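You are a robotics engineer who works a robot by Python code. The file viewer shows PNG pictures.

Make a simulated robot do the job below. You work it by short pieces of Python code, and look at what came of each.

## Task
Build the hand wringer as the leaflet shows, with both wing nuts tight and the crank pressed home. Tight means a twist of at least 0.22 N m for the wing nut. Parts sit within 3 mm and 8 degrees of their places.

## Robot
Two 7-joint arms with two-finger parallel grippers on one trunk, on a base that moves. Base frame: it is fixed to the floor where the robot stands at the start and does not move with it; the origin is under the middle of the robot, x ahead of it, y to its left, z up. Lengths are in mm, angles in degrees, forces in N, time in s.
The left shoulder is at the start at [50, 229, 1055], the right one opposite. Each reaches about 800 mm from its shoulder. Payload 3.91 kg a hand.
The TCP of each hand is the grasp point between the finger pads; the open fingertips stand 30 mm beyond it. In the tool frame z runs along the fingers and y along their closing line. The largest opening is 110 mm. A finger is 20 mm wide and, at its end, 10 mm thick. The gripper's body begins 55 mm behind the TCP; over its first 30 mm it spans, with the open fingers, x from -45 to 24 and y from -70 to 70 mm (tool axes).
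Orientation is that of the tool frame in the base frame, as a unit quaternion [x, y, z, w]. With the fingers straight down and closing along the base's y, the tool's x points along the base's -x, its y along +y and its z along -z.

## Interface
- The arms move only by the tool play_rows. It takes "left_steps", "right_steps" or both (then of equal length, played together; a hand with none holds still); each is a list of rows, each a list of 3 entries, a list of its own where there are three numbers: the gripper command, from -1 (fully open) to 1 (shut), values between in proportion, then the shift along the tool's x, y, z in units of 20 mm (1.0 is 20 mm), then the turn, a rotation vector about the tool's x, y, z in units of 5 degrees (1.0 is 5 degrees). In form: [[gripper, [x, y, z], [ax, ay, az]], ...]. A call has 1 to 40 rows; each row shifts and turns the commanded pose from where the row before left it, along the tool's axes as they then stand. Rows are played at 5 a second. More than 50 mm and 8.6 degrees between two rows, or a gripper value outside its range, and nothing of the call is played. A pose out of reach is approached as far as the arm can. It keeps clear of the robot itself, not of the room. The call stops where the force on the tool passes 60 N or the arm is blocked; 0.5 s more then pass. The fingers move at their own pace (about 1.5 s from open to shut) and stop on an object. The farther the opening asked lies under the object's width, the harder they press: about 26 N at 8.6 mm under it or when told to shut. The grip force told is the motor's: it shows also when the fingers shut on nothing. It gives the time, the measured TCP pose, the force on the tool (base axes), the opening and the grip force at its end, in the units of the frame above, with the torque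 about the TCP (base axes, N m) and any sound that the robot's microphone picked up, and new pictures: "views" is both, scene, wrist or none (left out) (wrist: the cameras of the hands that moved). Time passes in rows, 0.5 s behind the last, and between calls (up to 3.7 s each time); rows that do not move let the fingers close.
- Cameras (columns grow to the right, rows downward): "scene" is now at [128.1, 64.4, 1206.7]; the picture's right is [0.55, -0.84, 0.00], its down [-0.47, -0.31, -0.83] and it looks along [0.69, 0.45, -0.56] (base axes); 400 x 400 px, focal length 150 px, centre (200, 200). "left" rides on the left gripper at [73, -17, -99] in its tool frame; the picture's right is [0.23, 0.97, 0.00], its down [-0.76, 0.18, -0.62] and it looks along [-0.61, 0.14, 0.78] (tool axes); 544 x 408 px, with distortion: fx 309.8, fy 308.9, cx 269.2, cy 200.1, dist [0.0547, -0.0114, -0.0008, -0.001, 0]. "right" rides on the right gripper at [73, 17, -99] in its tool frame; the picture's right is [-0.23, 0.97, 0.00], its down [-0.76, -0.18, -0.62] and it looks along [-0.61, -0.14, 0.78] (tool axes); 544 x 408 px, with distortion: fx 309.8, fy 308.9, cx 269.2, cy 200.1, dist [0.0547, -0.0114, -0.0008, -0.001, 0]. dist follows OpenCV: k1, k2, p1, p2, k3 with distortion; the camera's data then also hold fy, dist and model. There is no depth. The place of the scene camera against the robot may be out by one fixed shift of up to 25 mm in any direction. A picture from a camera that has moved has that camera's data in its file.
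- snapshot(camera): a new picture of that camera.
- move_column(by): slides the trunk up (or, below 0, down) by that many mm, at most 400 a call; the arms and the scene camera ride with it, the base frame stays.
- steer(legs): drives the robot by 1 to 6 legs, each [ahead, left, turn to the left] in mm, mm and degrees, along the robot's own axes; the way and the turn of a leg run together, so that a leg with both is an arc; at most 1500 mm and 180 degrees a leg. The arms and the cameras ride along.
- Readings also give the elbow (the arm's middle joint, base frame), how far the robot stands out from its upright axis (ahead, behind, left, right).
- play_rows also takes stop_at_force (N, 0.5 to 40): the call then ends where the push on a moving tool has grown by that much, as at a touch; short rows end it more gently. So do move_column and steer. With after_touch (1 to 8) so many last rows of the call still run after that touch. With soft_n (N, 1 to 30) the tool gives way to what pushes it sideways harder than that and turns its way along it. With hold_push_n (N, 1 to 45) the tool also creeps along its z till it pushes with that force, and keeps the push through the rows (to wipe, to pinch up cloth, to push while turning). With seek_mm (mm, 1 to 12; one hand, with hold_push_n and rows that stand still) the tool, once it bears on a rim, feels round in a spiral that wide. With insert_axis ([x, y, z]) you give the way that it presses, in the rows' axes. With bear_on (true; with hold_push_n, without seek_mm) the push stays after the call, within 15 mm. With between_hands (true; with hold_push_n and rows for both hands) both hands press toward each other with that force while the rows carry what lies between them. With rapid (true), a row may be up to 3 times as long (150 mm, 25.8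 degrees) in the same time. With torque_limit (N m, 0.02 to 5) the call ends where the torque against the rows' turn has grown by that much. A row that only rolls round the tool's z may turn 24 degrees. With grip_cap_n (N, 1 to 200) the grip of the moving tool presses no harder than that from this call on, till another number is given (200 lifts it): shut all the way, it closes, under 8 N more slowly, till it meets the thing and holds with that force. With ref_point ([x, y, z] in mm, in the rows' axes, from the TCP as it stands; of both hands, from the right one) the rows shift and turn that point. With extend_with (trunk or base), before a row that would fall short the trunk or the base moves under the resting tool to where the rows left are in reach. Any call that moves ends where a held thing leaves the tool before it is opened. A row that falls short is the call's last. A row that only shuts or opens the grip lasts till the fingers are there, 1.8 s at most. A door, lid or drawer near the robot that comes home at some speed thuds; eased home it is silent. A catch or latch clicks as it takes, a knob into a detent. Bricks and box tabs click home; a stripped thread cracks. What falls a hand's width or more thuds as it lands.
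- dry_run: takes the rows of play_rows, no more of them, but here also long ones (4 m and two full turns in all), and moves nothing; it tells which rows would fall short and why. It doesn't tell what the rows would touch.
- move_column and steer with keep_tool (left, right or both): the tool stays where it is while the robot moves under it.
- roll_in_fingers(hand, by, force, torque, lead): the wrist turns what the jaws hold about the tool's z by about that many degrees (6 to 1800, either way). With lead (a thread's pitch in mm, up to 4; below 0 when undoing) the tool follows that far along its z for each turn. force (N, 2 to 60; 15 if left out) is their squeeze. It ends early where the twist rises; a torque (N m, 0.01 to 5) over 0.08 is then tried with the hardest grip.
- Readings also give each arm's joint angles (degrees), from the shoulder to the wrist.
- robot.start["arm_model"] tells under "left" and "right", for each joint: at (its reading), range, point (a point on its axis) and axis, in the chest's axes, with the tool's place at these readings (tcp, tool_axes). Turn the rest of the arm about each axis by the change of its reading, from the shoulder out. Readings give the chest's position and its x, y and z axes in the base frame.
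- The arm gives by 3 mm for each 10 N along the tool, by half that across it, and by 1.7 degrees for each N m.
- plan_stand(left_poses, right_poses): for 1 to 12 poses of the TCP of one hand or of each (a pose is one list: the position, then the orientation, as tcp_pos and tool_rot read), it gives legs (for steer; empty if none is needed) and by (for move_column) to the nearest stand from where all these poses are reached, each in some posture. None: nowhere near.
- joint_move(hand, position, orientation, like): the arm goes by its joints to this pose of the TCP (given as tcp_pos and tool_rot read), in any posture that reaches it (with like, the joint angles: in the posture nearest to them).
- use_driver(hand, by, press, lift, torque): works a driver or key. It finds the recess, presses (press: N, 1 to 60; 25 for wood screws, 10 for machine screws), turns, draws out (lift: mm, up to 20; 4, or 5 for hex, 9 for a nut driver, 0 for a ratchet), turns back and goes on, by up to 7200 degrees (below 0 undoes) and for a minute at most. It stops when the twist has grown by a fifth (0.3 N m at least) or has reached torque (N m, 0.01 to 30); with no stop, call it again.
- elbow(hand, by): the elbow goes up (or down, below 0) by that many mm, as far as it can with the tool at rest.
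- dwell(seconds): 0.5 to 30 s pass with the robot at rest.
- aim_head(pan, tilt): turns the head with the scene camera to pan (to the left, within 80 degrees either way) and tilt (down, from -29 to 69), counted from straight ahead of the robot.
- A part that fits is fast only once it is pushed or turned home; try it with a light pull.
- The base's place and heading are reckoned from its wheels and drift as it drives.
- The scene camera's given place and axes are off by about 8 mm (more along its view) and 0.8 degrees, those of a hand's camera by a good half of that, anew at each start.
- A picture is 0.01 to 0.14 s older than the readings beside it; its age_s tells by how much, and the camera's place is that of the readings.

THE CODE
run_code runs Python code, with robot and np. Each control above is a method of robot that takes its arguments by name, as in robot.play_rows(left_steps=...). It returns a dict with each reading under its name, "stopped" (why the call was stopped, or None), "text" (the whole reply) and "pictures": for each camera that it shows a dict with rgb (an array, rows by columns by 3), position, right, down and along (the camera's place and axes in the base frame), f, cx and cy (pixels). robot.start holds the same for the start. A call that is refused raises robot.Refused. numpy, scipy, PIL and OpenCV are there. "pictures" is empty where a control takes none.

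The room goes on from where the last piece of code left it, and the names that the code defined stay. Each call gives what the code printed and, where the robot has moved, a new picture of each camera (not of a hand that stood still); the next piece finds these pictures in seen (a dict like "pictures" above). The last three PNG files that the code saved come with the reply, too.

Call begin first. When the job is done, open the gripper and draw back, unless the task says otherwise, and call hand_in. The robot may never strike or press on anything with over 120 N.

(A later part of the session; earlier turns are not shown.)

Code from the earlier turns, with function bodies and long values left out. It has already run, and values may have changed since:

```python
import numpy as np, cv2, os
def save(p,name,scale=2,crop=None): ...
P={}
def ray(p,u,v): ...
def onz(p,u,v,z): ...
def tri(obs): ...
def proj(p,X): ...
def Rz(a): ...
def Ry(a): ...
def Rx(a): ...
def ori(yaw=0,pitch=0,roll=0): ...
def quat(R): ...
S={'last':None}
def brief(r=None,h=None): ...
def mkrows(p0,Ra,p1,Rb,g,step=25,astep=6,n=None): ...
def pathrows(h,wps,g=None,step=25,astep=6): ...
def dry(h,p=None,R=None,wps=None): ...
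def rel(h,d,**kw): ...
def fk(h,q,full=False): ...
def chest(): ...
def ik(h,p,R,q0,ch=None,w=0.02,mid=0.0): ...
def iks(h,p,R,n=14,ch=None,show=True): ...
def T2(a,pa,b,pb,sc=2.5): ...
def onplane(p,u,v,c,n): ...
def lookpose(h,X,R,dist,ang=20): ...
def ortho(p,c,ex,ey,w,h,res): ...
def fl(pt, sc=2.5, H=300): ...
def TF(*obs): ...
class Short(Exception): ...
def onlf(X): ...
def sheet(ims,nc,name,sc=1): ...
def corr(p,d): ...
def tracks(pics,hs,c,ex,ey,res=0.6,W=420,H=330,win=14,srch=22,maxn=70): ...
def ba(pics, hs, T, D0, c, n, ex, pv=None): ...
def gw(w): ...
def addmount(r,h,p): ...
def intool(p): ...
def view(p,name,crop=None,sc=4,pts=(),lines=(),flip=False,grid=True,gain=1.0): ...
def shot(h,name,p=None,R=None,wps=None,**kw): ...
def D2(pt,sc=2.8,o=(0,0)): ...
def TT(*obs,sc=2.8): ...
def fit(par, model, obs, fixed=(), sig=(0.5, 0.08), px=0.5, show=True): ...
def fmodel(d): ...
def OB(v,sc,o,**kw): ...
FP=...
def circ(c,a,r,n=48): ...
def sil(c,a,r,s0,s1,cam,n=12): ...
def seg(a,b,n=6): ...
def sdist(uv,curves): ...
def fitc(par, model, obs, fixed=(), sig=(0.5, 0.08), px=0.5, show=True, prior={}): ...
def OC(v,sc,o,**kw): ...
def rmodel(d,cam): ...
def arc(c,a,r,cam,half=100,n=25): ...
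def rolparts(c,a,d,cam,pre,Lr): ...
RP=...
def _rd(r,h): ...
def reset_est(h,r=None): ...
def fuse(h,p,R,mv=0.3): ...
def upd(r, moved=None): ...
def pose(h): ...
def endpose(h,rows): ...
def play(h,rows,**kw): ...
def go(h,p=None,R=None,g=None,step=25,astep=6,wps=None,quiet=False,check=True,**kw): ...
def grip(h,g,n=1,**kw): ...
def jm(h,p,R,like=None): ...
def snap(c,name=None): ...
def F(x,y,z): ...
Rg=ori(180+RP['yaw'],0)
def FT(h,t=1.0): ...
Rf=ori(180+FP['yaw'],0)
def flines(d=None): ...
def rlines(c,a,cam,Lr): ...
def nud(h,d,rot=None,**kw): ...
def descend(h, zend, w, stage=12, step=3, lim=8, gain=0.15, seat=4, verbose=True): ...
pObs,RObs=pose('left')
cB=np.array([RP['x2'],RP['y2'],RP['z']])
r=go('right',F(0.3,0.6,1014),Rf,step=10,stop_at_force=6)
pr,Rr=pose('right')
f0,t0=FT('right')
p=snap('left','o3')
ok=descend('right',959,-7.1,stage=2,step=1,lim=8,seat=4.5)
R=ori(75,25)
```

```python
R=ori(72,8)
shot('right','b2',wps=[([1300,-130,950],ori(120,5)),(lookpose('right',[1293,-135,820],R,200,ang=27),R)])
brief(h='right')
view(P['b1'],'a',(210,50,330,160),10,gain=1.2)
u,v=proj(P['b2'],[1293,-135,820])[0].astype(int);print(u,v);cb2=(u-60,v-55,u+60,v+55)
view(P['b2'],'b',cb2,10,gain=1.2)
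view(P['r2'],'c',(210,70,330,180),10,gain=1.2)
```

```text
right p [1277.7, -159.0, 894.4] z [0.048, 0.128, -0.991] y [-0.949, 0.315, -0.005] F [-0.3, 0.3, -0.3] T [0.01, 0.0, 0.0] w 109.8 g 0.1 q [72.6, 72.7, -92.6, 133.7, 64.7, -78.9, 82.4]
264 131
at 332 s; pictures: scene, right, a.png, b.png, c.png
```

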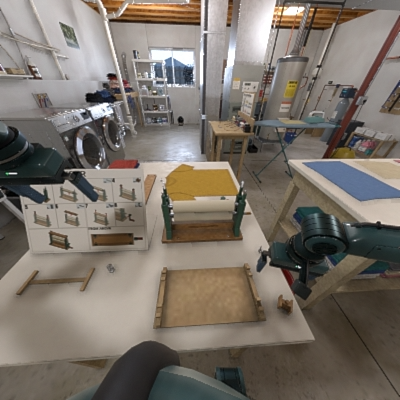

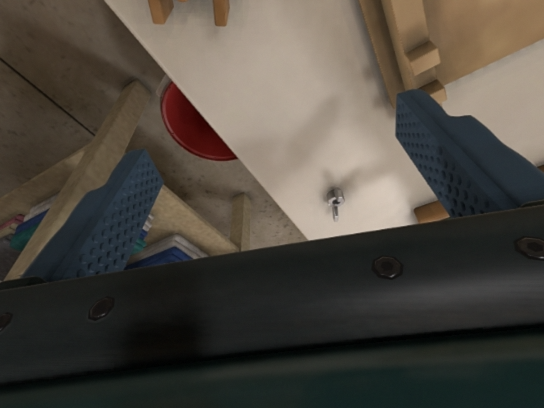

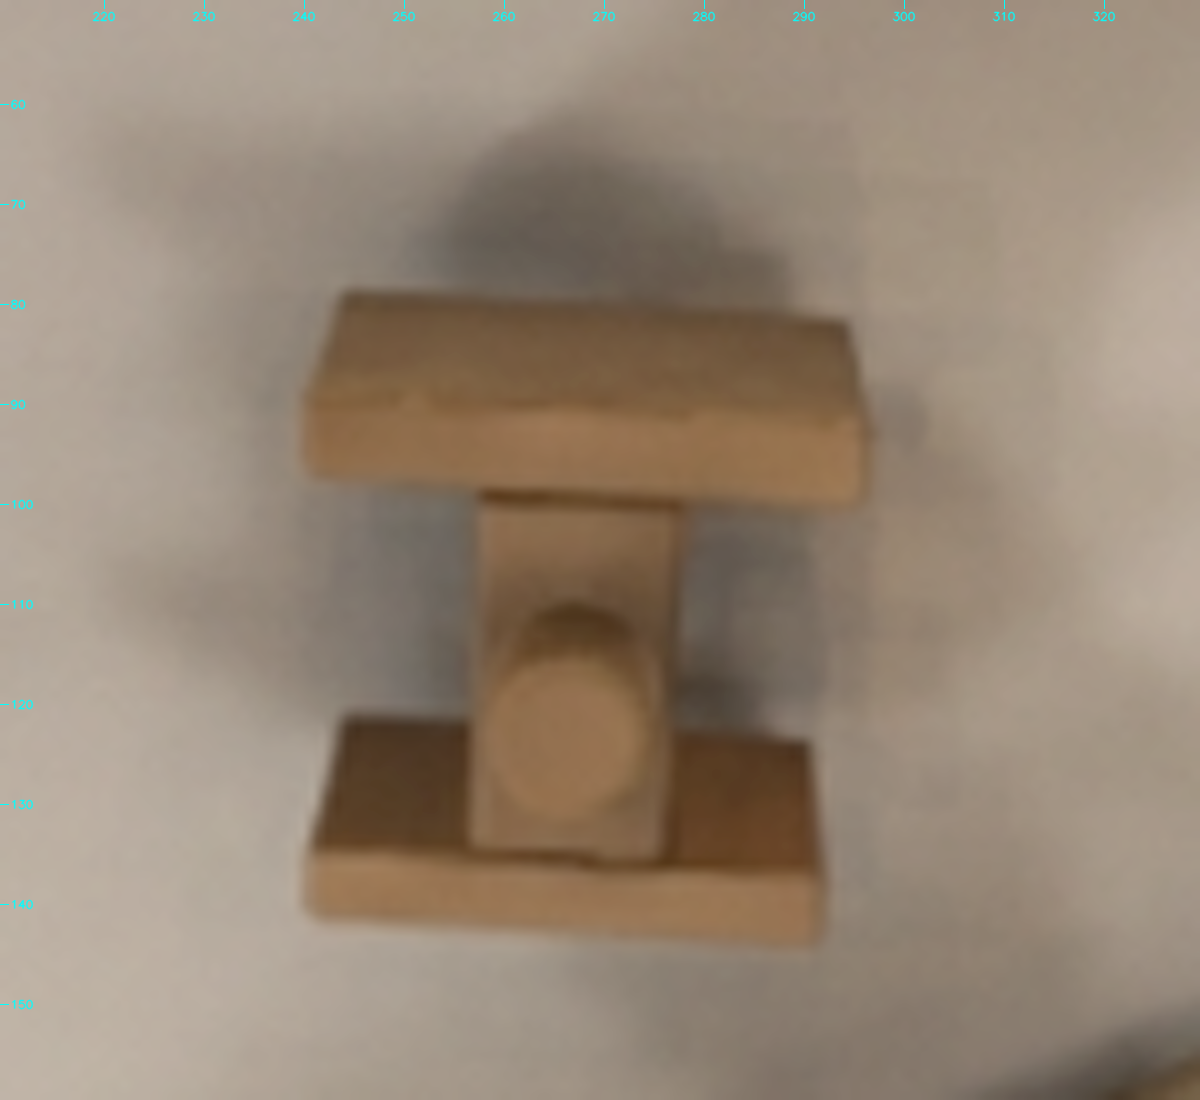

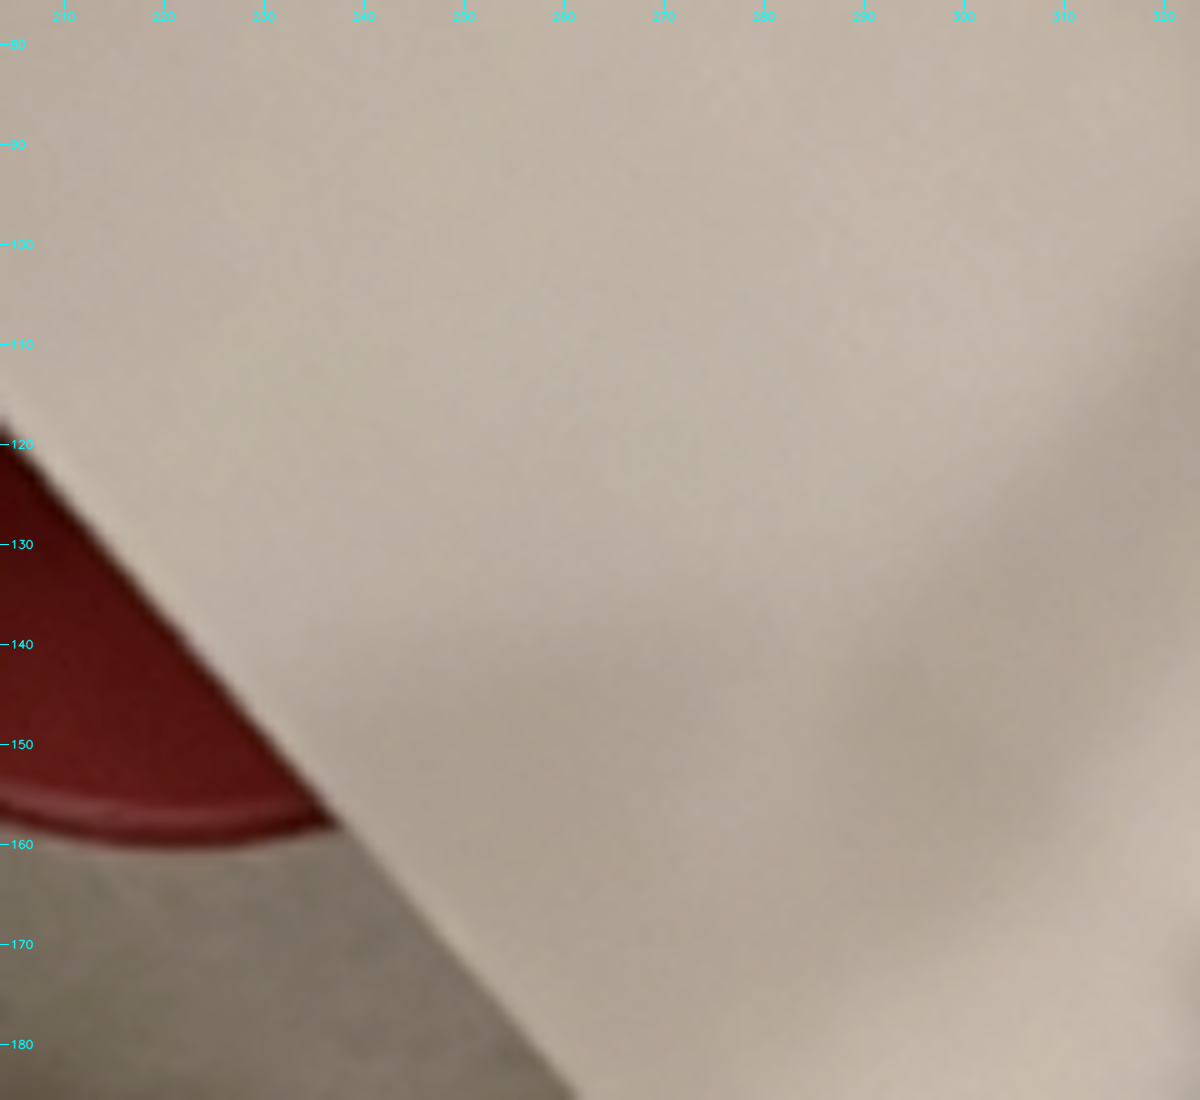

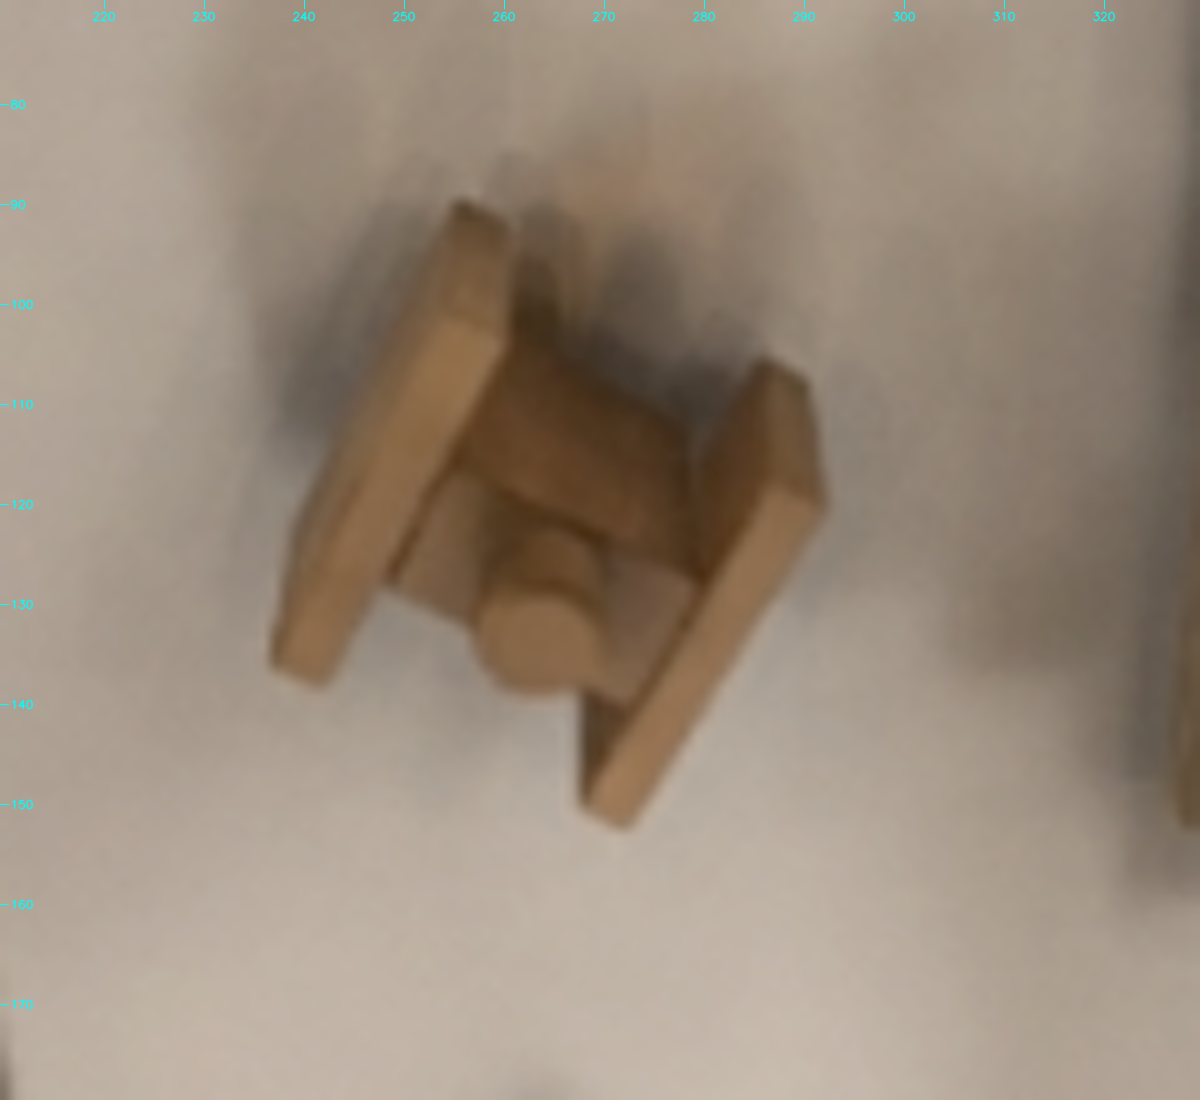

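```python
pb,Rb=P['b1']['tool'];print('b1',pb,[pb+Rb@[0,s*60,30] for s in(-1,1)])
pb,Rb=P['b2']['tool'];print('b2',pb,[pb+Rb@[0,s*60,30] for s in(-1,1)])
print(S['last']['text'])
print(tri([(P['b1'],*D2((567,738),10,(210,50))),(P['r2'],*D2((537,641),10,(210,70))),(P['r3'],*D2((227,481),6,(130,10)))]))
view(seen['scene'],'a',(220,200,340,340),8)
view(P['b2'],'b',(90,0,290,100),6,gain=1.2)
```

```text
b1 [1275.43 -137.42  905.47] [array([1293.4 ,  -80.03,  875.73]), array([1262.31, -195.94,  875.41])]
b2 [1277.5  -159.26  894.77] [array([1335.89, -174.23,  865.33]), array([1221.97, -136.54,  864.79])]
clock: 331.9
left_tcp_pos: [739.1, -57.6, 1109.4]
left_tool_rot: [-0.695, 0.697, 0.125, 0.124]
left_force: [-1.1, -0.5, 0.0]
left_mean force: [-0.29, -0.31, 0.15]
left_ft_torque: [-0.02, -0.01, -0.01]
left_width: 109.9
left_finger_force: 0.0
left_joint angles: [85.9, 61.7, -62.4, 120.4, 83.1, -100.7, 55.2]
left_elbow: [510.8, -279.5, 1174.3]
right_tcp_pos: [1277.7, -159.0, 894.4]
right_tool_rot: [-0.584, 0.809, 0.038, 0.057]
right_force: [-0.3, 0.3, -0.3]
right_mean force: [-0.14, 0.04, -0.07]
right_ft_torque: [0.01, 0.0, 0.0]
right_width: 109.8
right_finger_force: 0.1
right_joint angles: [72.6, 72.7, -92.6, 133.7, 64.7, -78.9, 82.4]
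right_elbow: [1520.1, -335.4, 1143.8]
trunk travel left (down, up): [-395.0, 108.0]
robot x, y, heading: [1002.3, -490.4, 89.8]
stands out: [455.0, 295.0, 563.0, 580.0]
chest position: [1001.7, -490.8, 1176.3]
chest axes: [[0.0016, 1.0, 0.0], [-1.0, 0.0016, 0.0], [0.0, 0.0, 1.0]]
head pan, tilt: [-5.1, 37.9]
(array([1273.54, -133.72,  836.84]), [0.5, 0.6, 0.7])
at 332 s; pictures: a.png, b.png
```

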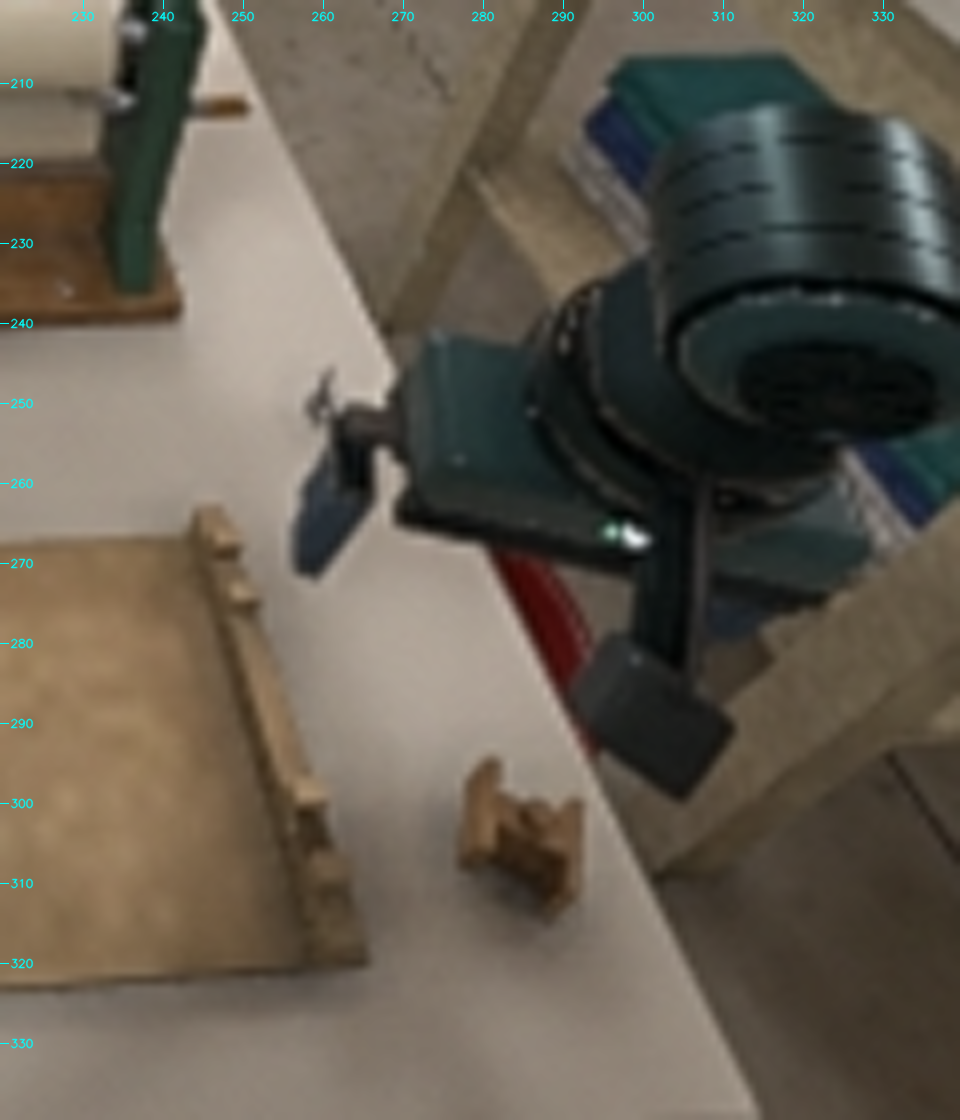

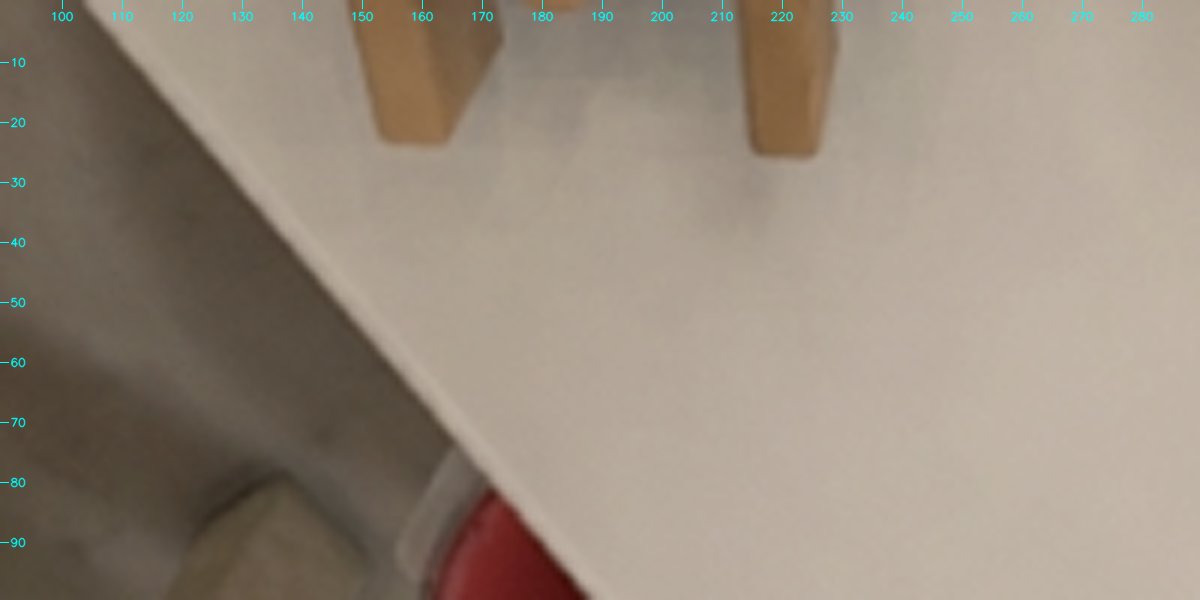

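```python
X=[1285,-212,825]
R=ori(100,-8)
shot('right','b3',wps=[([1280,-160,950],ori(80,0)),(lookpose('right',X,R,215,ang=22),R)])
R=ori(165,5)
shot('right','b4',wps=[([1290,-200,960],ori(130,0)),(lookpose('right',X,R,215,ang=22),R)])
brief(h='right')
def zoom(k,X,name,w=120,h=110,sc=10,**kw):
    u,v=proj(P[k],X)[0];x0=int(np.clip(u-w/2,0,544-w));y0=int(np.clip(v-h/2,0,408-h));ZO[k]=(sc,(x0,y0))
    return view(P[k],name,(x0,y0,x0+w,y0+h),sc,**kw)
ZO={}
def OZ(k,**kw): return OC(k,*ZO[k],**kw)
zoom('b3',X,'a',gain=1.2);zoom('b4',X,'b',gain=1.2);print(ZO)
```

```text
right p [1299.8, -225.0, 921.8] z [-0.083, 0.025, -0.996] y [-0.26, -0.966, -0.003] F [-0.5, 0.3, 0.2] T [0.01, -0.01, 0.01] w 109.8 g 0.0 q [71.0, 89.2, -87.9, 142.0, 78.1, -75.2, -21.5]
{'b3': (10, (198, 47)), 'b4': (10, (197, 49))}
at 337 s; pictures: scene, right, a.png, b.png
```

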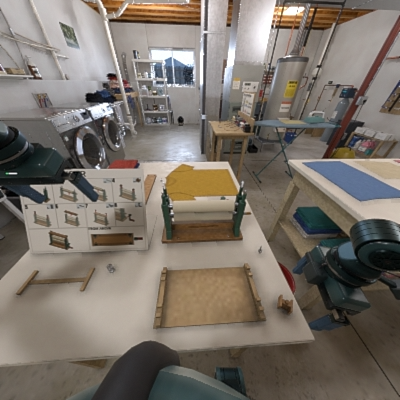

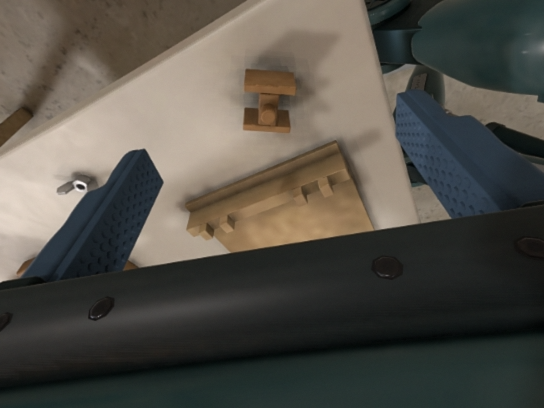

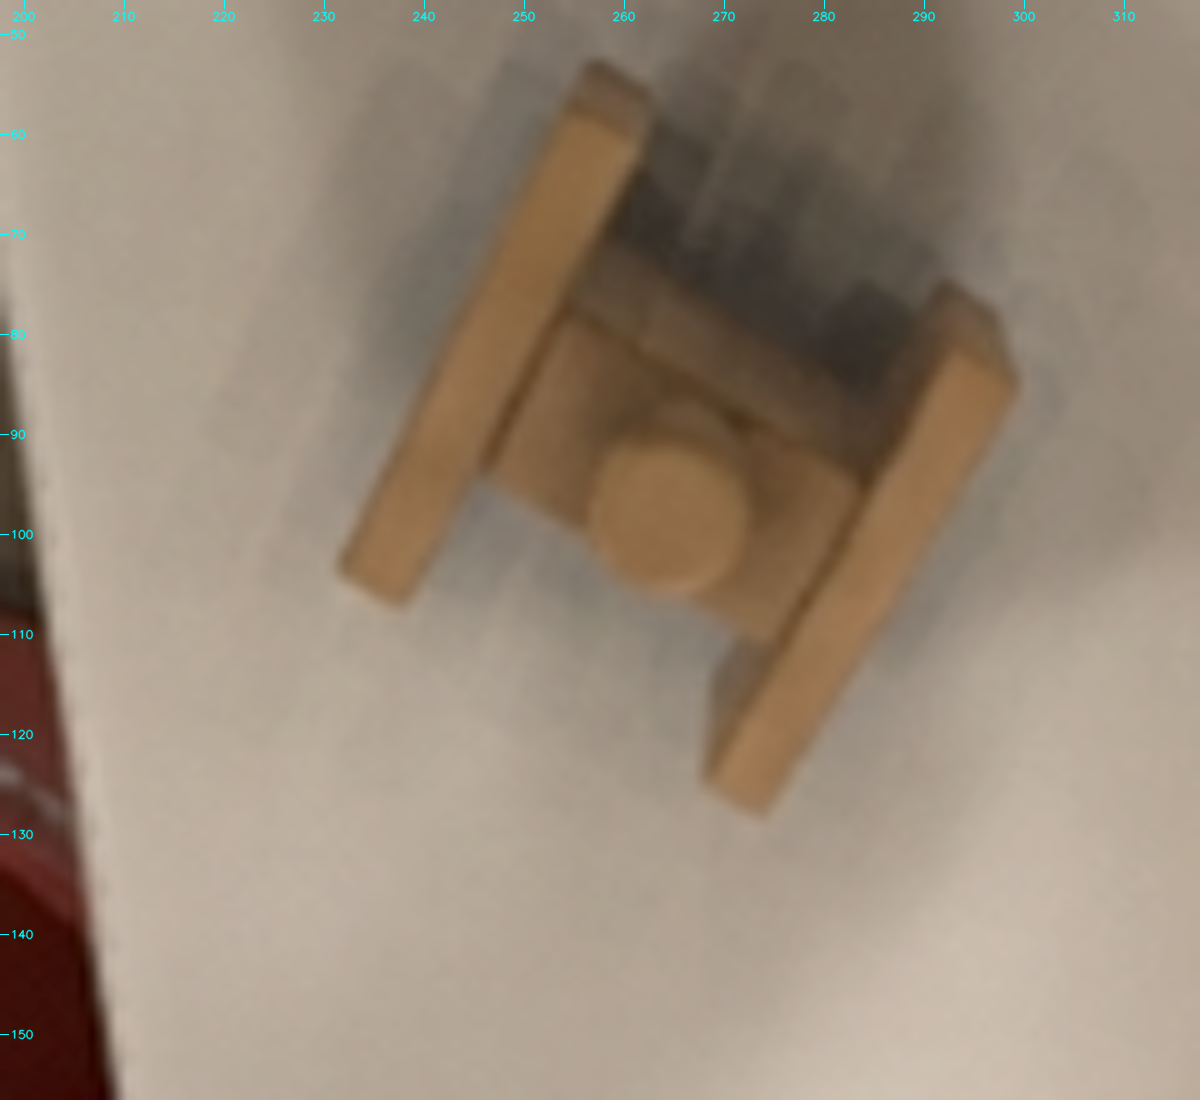

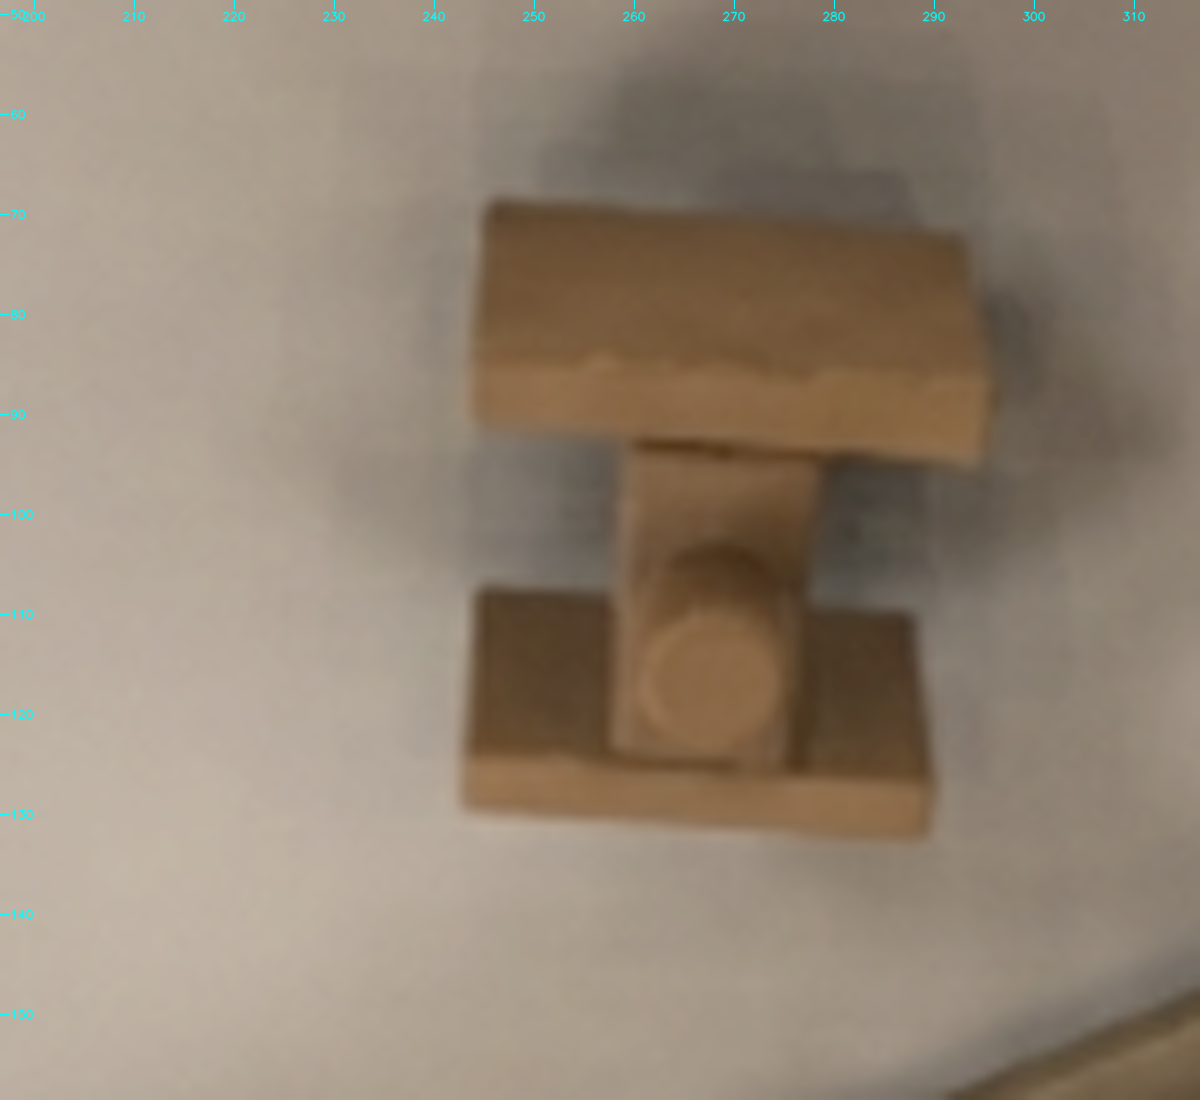

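```python
def bparts(o,R,d,pre=''):
    M={};T=lambda *v:R@np.array(v,float)+o
    for S_,sx in(('P',1),('N',-1)):
        for A_,sy in(('A',-1),('B',1)):
            for O_,x in(('i',d['fi']),('o',d['fo'])):
                M[pre+S_+A_+O_+'t']=T(sx*x,sy*d['fw'],0);M[pre+S_+A_+O_+'b']=T(sx*x,sy*d['fw'],-d['fh'])
    M[pre+'peg']=T(0,0,d['hp']);M[pre+'pegc']=[circ(T(0,0,d['hp']),R[:,2],d['rp'])]
    M[pre+'core']=[seg(T(-d['fi'],s*d['cw'],d['hc']),T(d['fi'],s*d['cw'],d['hc'])) for s in(-1,1)]
    return M
def bmodel(d,cam):
    M=bparts(np.array([d['x'],d['y'],d['z']]),Rz(d['yaw']),d);M.update(bparts(np.array([d['x0'],d['y0'],d['z']]),Rz(d['yaw0']),d,'_'));return M
bobs=OZ('b3',PAot=(570,106),PAit=(636,140),PBot=(336,571),PBit=(404,609),PAob=(592,60),PAib=(656,95),NAit=(952,350),NAot=(1020,385),NBit=(700,783),NBot=(766,818),NAib=(940,279),NAob=(998,310),peg=(668,518),pegc=[(588,520),(749,515),(668,598)],core=[(520,492),(730,622),(620,338),(830,467)])
bobs+=OZ('b4',PBot=(472,363),PAot=(992,381),PBit=(473,423),PAit=(983,466),PBob=(487,199),PAob=(966,234),NBit=(464,753),NAit=(936,777),NBot=(461,806),NAot=(928,842),NBib=(476,588),NAib=(915,613),peg=(711,682),core=[(620,470),(611,720),(820,480),(800,740)])
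bobs+=OC('b1',10,(210,50),_PBot=(303,398),_PAot=(870,417),_PBit=(303,476),_PAit=(861,505),_PBob=(342,289),_PAob=(848,321),_NBit=(310,848),_NAit=(825,871),_NBot=(305,916),_NAot=(820,946),_NBib=(342,716),_NAib=(811,739),_peg=(567,738))
bobs+=OC('r3',6,(130,10),_PBob=(62,110),_PAob=(371,167),_PBit=(70,328),_PAit=(383,370),_NBot=(75,488),_NAot=(360,522),_peg=(227,481))
bobs+=OC('r2',10,(210,70),_PAob=(457,198),_PBot=(269,667),_PBit=(326,690),_NAot=(829,510),_NBot=(630,831),_NBit=(578,806),_NAib=(763,355),_NAob=(806,379),_peg=(537,641))
BP=fitc(dict(x=1280,y=-214,z=831,yaw=-25,x0=1273,y0=-134,yaw0=-25,fi=11,fo=16,fw=16,fh=18,hp=6,rp=5,cw=6,hc=-1),bmodel,bobs)
```

```text
x=1280.61(0.45), y=-216.98(0.46), z=828.47(0.81), yaw=-32.59(0.20), x0=1273.49(0.48), y0=-133.92(0.48), yaw0=-30.72(0.20), fi=11.05(0.09), fo=15.62(0.10), fw=15.66(0.08), fh=22.96(0.28), hp=8.58(0.33), rp=4.88(0.19), cw=5.90(0.13), hc=-0.58(0.92)
rms px 0.32 []
at 337 s; pictures: none, as the robot has not moved
```

```python
def blines(o,R,d=None):
    d=d or BP;M=bparts(np.array(o,float),R,d);L=M['pegc']+M['core']
    for s in 'PN':
        L.append(np.array([M[s+'Aot'],M[s+'Ait'],M[s+'Bit'],M[s+'Bot'],M[s+'Aot']]))
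        L.append(np.array([M[s+'Aot'],M[s+'Aob'],M[s+'Aib'],M[s+'Ait']]))
    return L
oB=np.array([BP['x'],BP['y'],BP['z']]);Rb=ori(90+BP['yaw'],0)
shot('right','b5',wps=[([1290,-200,930],ori(120,0)),(oB+[0,0,60],Rb)],g=gw(50));brief(h='right')
zoom('b5',oB,'a',w=200,h=140,sc=6,lines=blines(oB,Rz(BP['yaw'])))
```

```text
right p [1278.3, -215.6, 887.9] z [0.006, 0.001, -1.0] y [-0.841, 0.541, -0.005] F [0.5, 0.0, 0.6] T [-0.01, 0.01, -0.01] w 49.9 g 0.0 q [67.0, 78.0, -91.3, 138.9, 68.4, -78.5, 95.9]
at 342 s; pictures: scene, right, a.png
```

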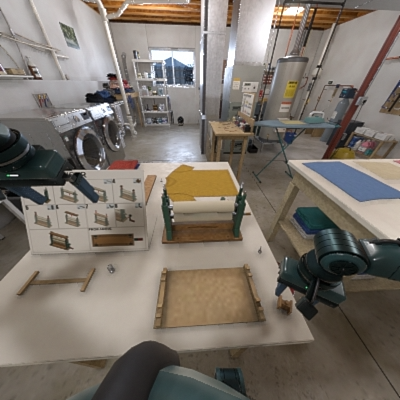

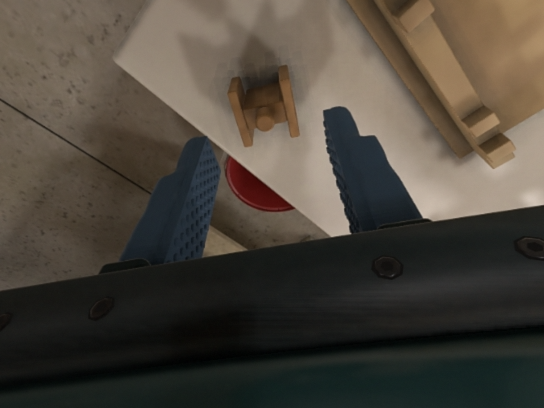

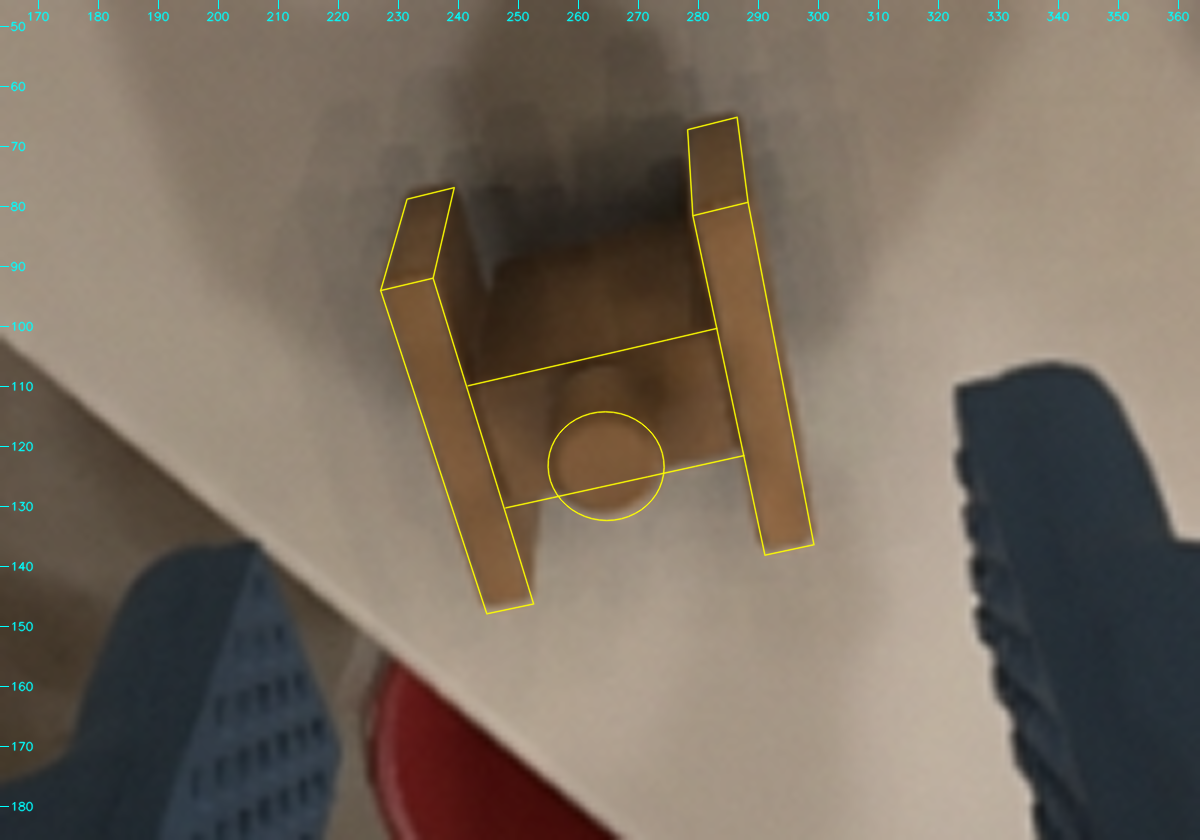

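```python
r=go('right',oB+[0,0,22],Rb,step=6,stop_at_force=6,quiet=True);assert not r['stopped']
p=snap('right','b6')
grip('right',1,4,grip_cap_n=15);print(FT('right'),S['last']['right_width'],S['last']['right_finger_force'])
rel('right',[0,0,50],step=10,quiet=True)
p=snap('right','b7');P['b7t']=intool(p)
RBT=np.array([[0,-1,0],[-1,0,0],[0,0,-1.]])  # block axes in the tool frame
print(Rb.T@Rz(BP['yaw']))
zoom('b7t',[0,0,22],'a',w=160,h=130,sc=8,lines=blines([0,0,22],RBT),gain=1.2)
```

```text
(array([ 0.1,  0.1, -1.3]), array([ 0.  , -0.01,  0.02])) 31.0 14.8
[[ 0. -1.  0.]
 [-1. -0.  0.]
 [ 0.  0. -1.]]
at 348 s; pictures: scene, right, a.png
```

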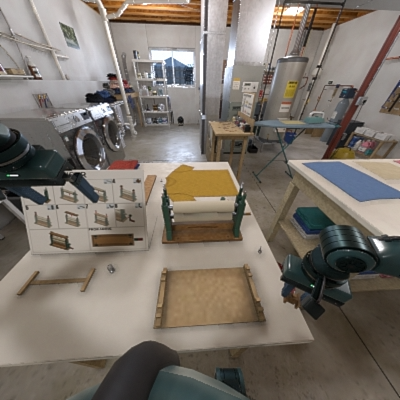

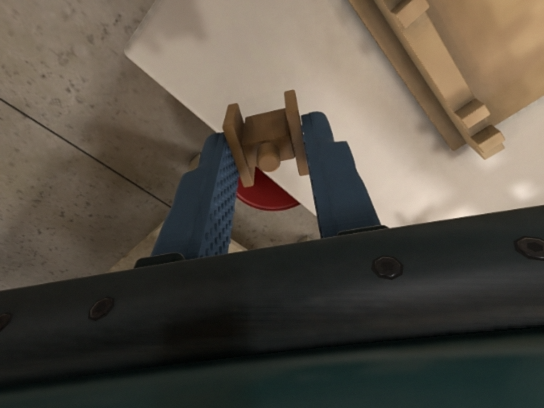

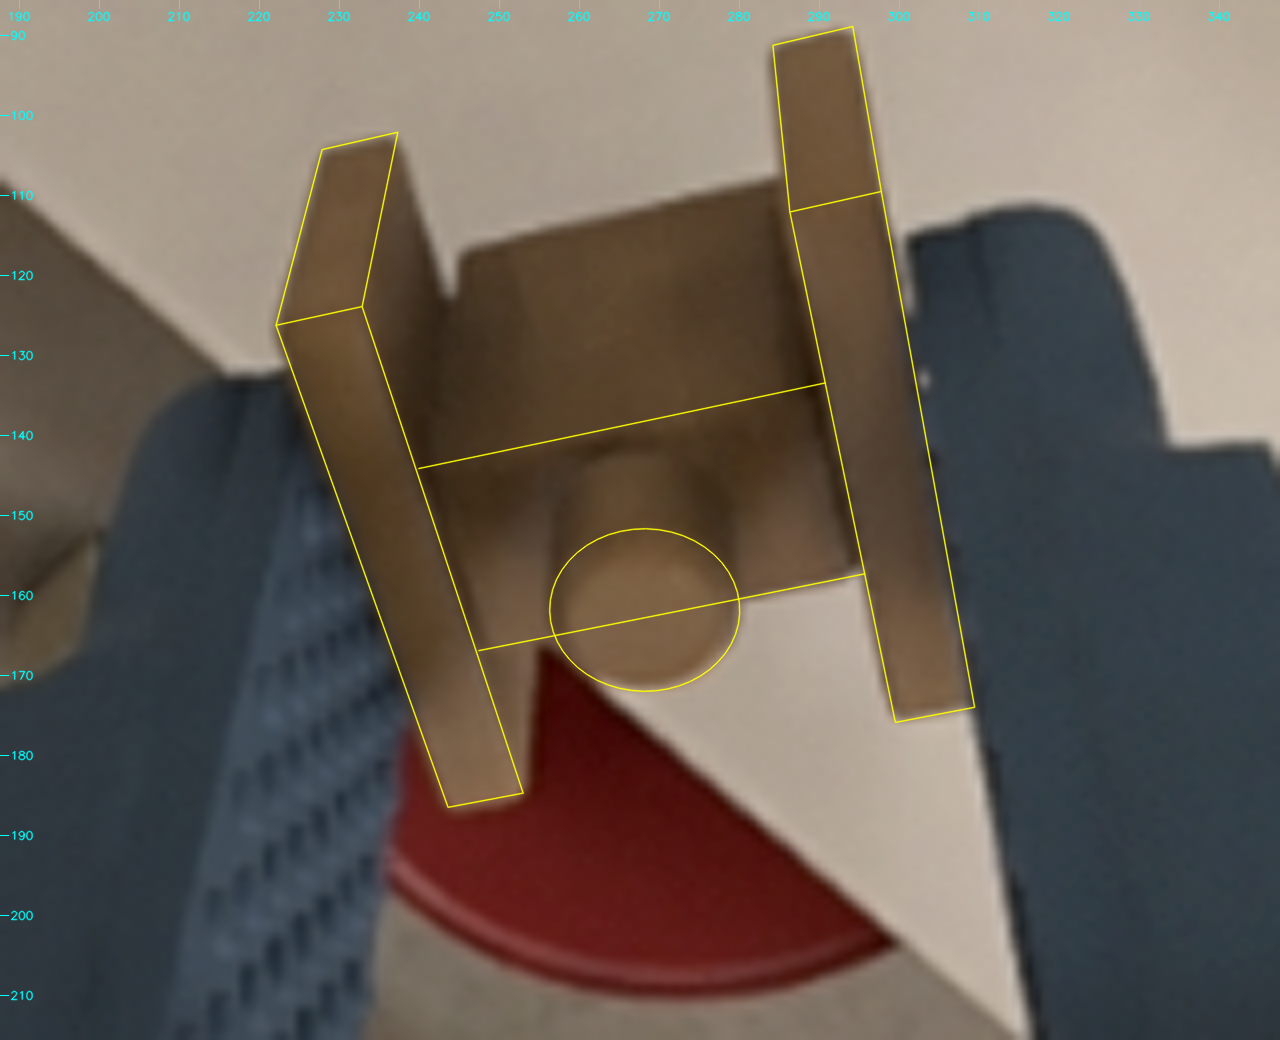

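```python
Ru=ori(90+FP['yaw'],0)
go('right',wps=[([1270,-150,1000],ori(70,0)),([1230,-50,1100],Ru),(F(FP['sx'],0,1100),Ru)],quiet=True)
r=go('right',F(FP['sx'],0,1036),Ru,step=8,stop_at_force=4,quiet=True)
upd(robot.dwell(seconds=0.5));p=snap('right','b8');brief(h='right')
zoom('b8',F(FP['sx'],0,990),'a',w=160,h=200,sc=6,lines=flines(),gain=1.4)
zoom('b8',F(FP['sx'],0,990),'b',w=160,h=200,sc=6,gain=1.4);print(ZO['b8'])
```

```text
right p [1207.0, 63.4, 1036.0] z [-0.001, -0.001, -1.0] y [-1.0, 0.014, 0.001] F [-1.1, -0.1, 0.2] T [0.0, 0.01, 0.01] w 31.0 g 14.6 q [90.5, 33.9, -82.5, 75.1, 88.6, -97.8, 41.9]
(6, (188, 27))
at 356 s; pictures: scene, right, a.png, b.png
```

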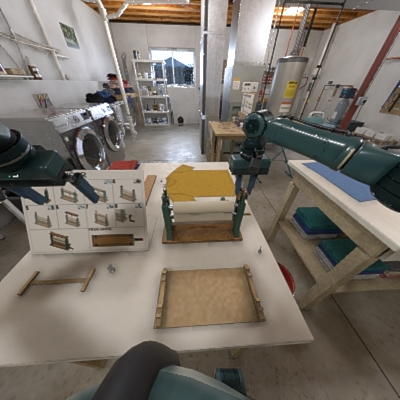

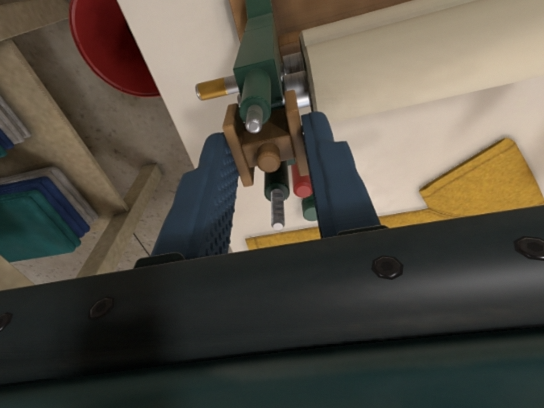

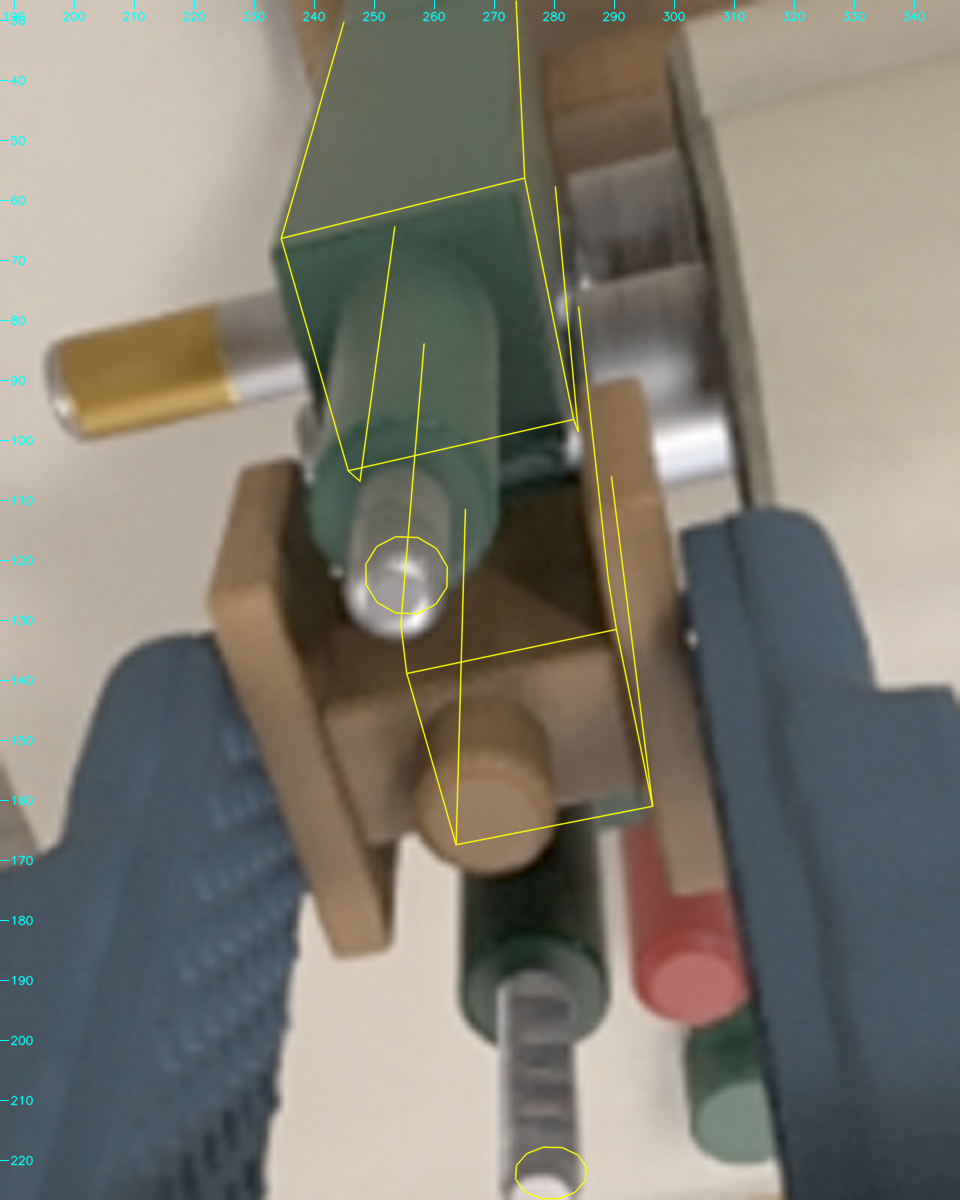

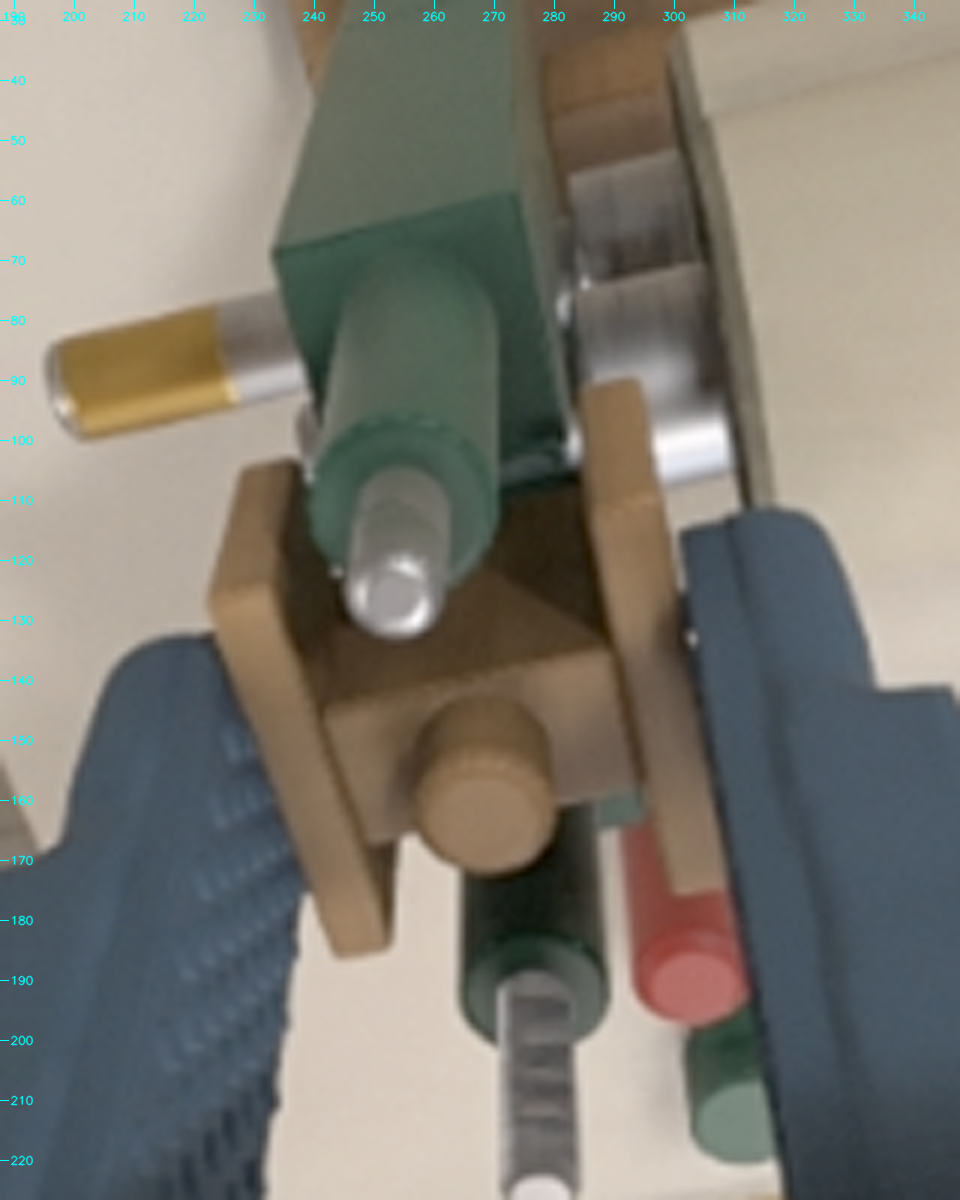

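```python
def locate(obs,base=None,free=('x','y','dz'),dzs=1.0):
    d=dict(base or FP)
    return fitc(d,lambda d,cam:fmodel(d),obs,fixed=[k for k in d if k not in free],sig=(0.01,0.002),prior={'dz':(d['dz'],dzs)})
FL=locate(OZ('b8',RFotop=(272,251),RFitop=(515,193),RFtip=(398,593),RBitop=(646,820)))
def FF(d,x,y,z): return Rz(d['yaw'])@np.array([x,y,0.])+[d['x'],d['y'],z+d['dz']]
tg=FF(FL,FP['sx'],0,1036);print(tg,pose('right')[0])
dlt=tg-pose('right')[0];dlt[2]=0;nud('right',dlt)
print(descend('right',1008,0,stage=7,step=1.5,lim=4,seat=3))
p=snap('right','b9');zoom('b9',pose('right')[0]-[0,0,30],'a',w=160,h=200,sc=6,gain=1.4)
```

```text
x=1074.51(0.14), y=66.39(0.26), dz=0.64(0.65)
rms px 0.25 []
[1207.96   64.16 1036.64] [1207.2    63.34 1035.69]
[1207.45   64.36 1028.47] F [0.7 0.2 0.1] T [-0.01  0.    0.  ] 
right p [1207.6, 63.5, 1023.3] z [-0.0, -0.003, -1.0] y [-1.0, 0.014, -0.0] F [0.2, 0.0, -0.2] T [0.01, 0.0, 0.0] w 31.0 g 15.5 q [89.3, 33.9, -82.6, 75.2, 87.8, -96.8, 41.8]
STOPPED: stopped in row 5 (right hand): the force on the tool changed by as much as was asked; the commanded pose now lies on the row's line, as far along as the tool got
  > right joints allow a turn about the tool's z of: [130.0, -210.0]
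  > stopped in row 5 (right hand): the force on the tool changed by as much as was asked; the commanded pose now lies on the row's line, as far along as the tool got
[1207.55   63.5  1023.4 ] F [0.  0.2 0.1] T [0.   0.03 0.  ] stop
None
at 361 s; pictures: scene, right, a.png
```

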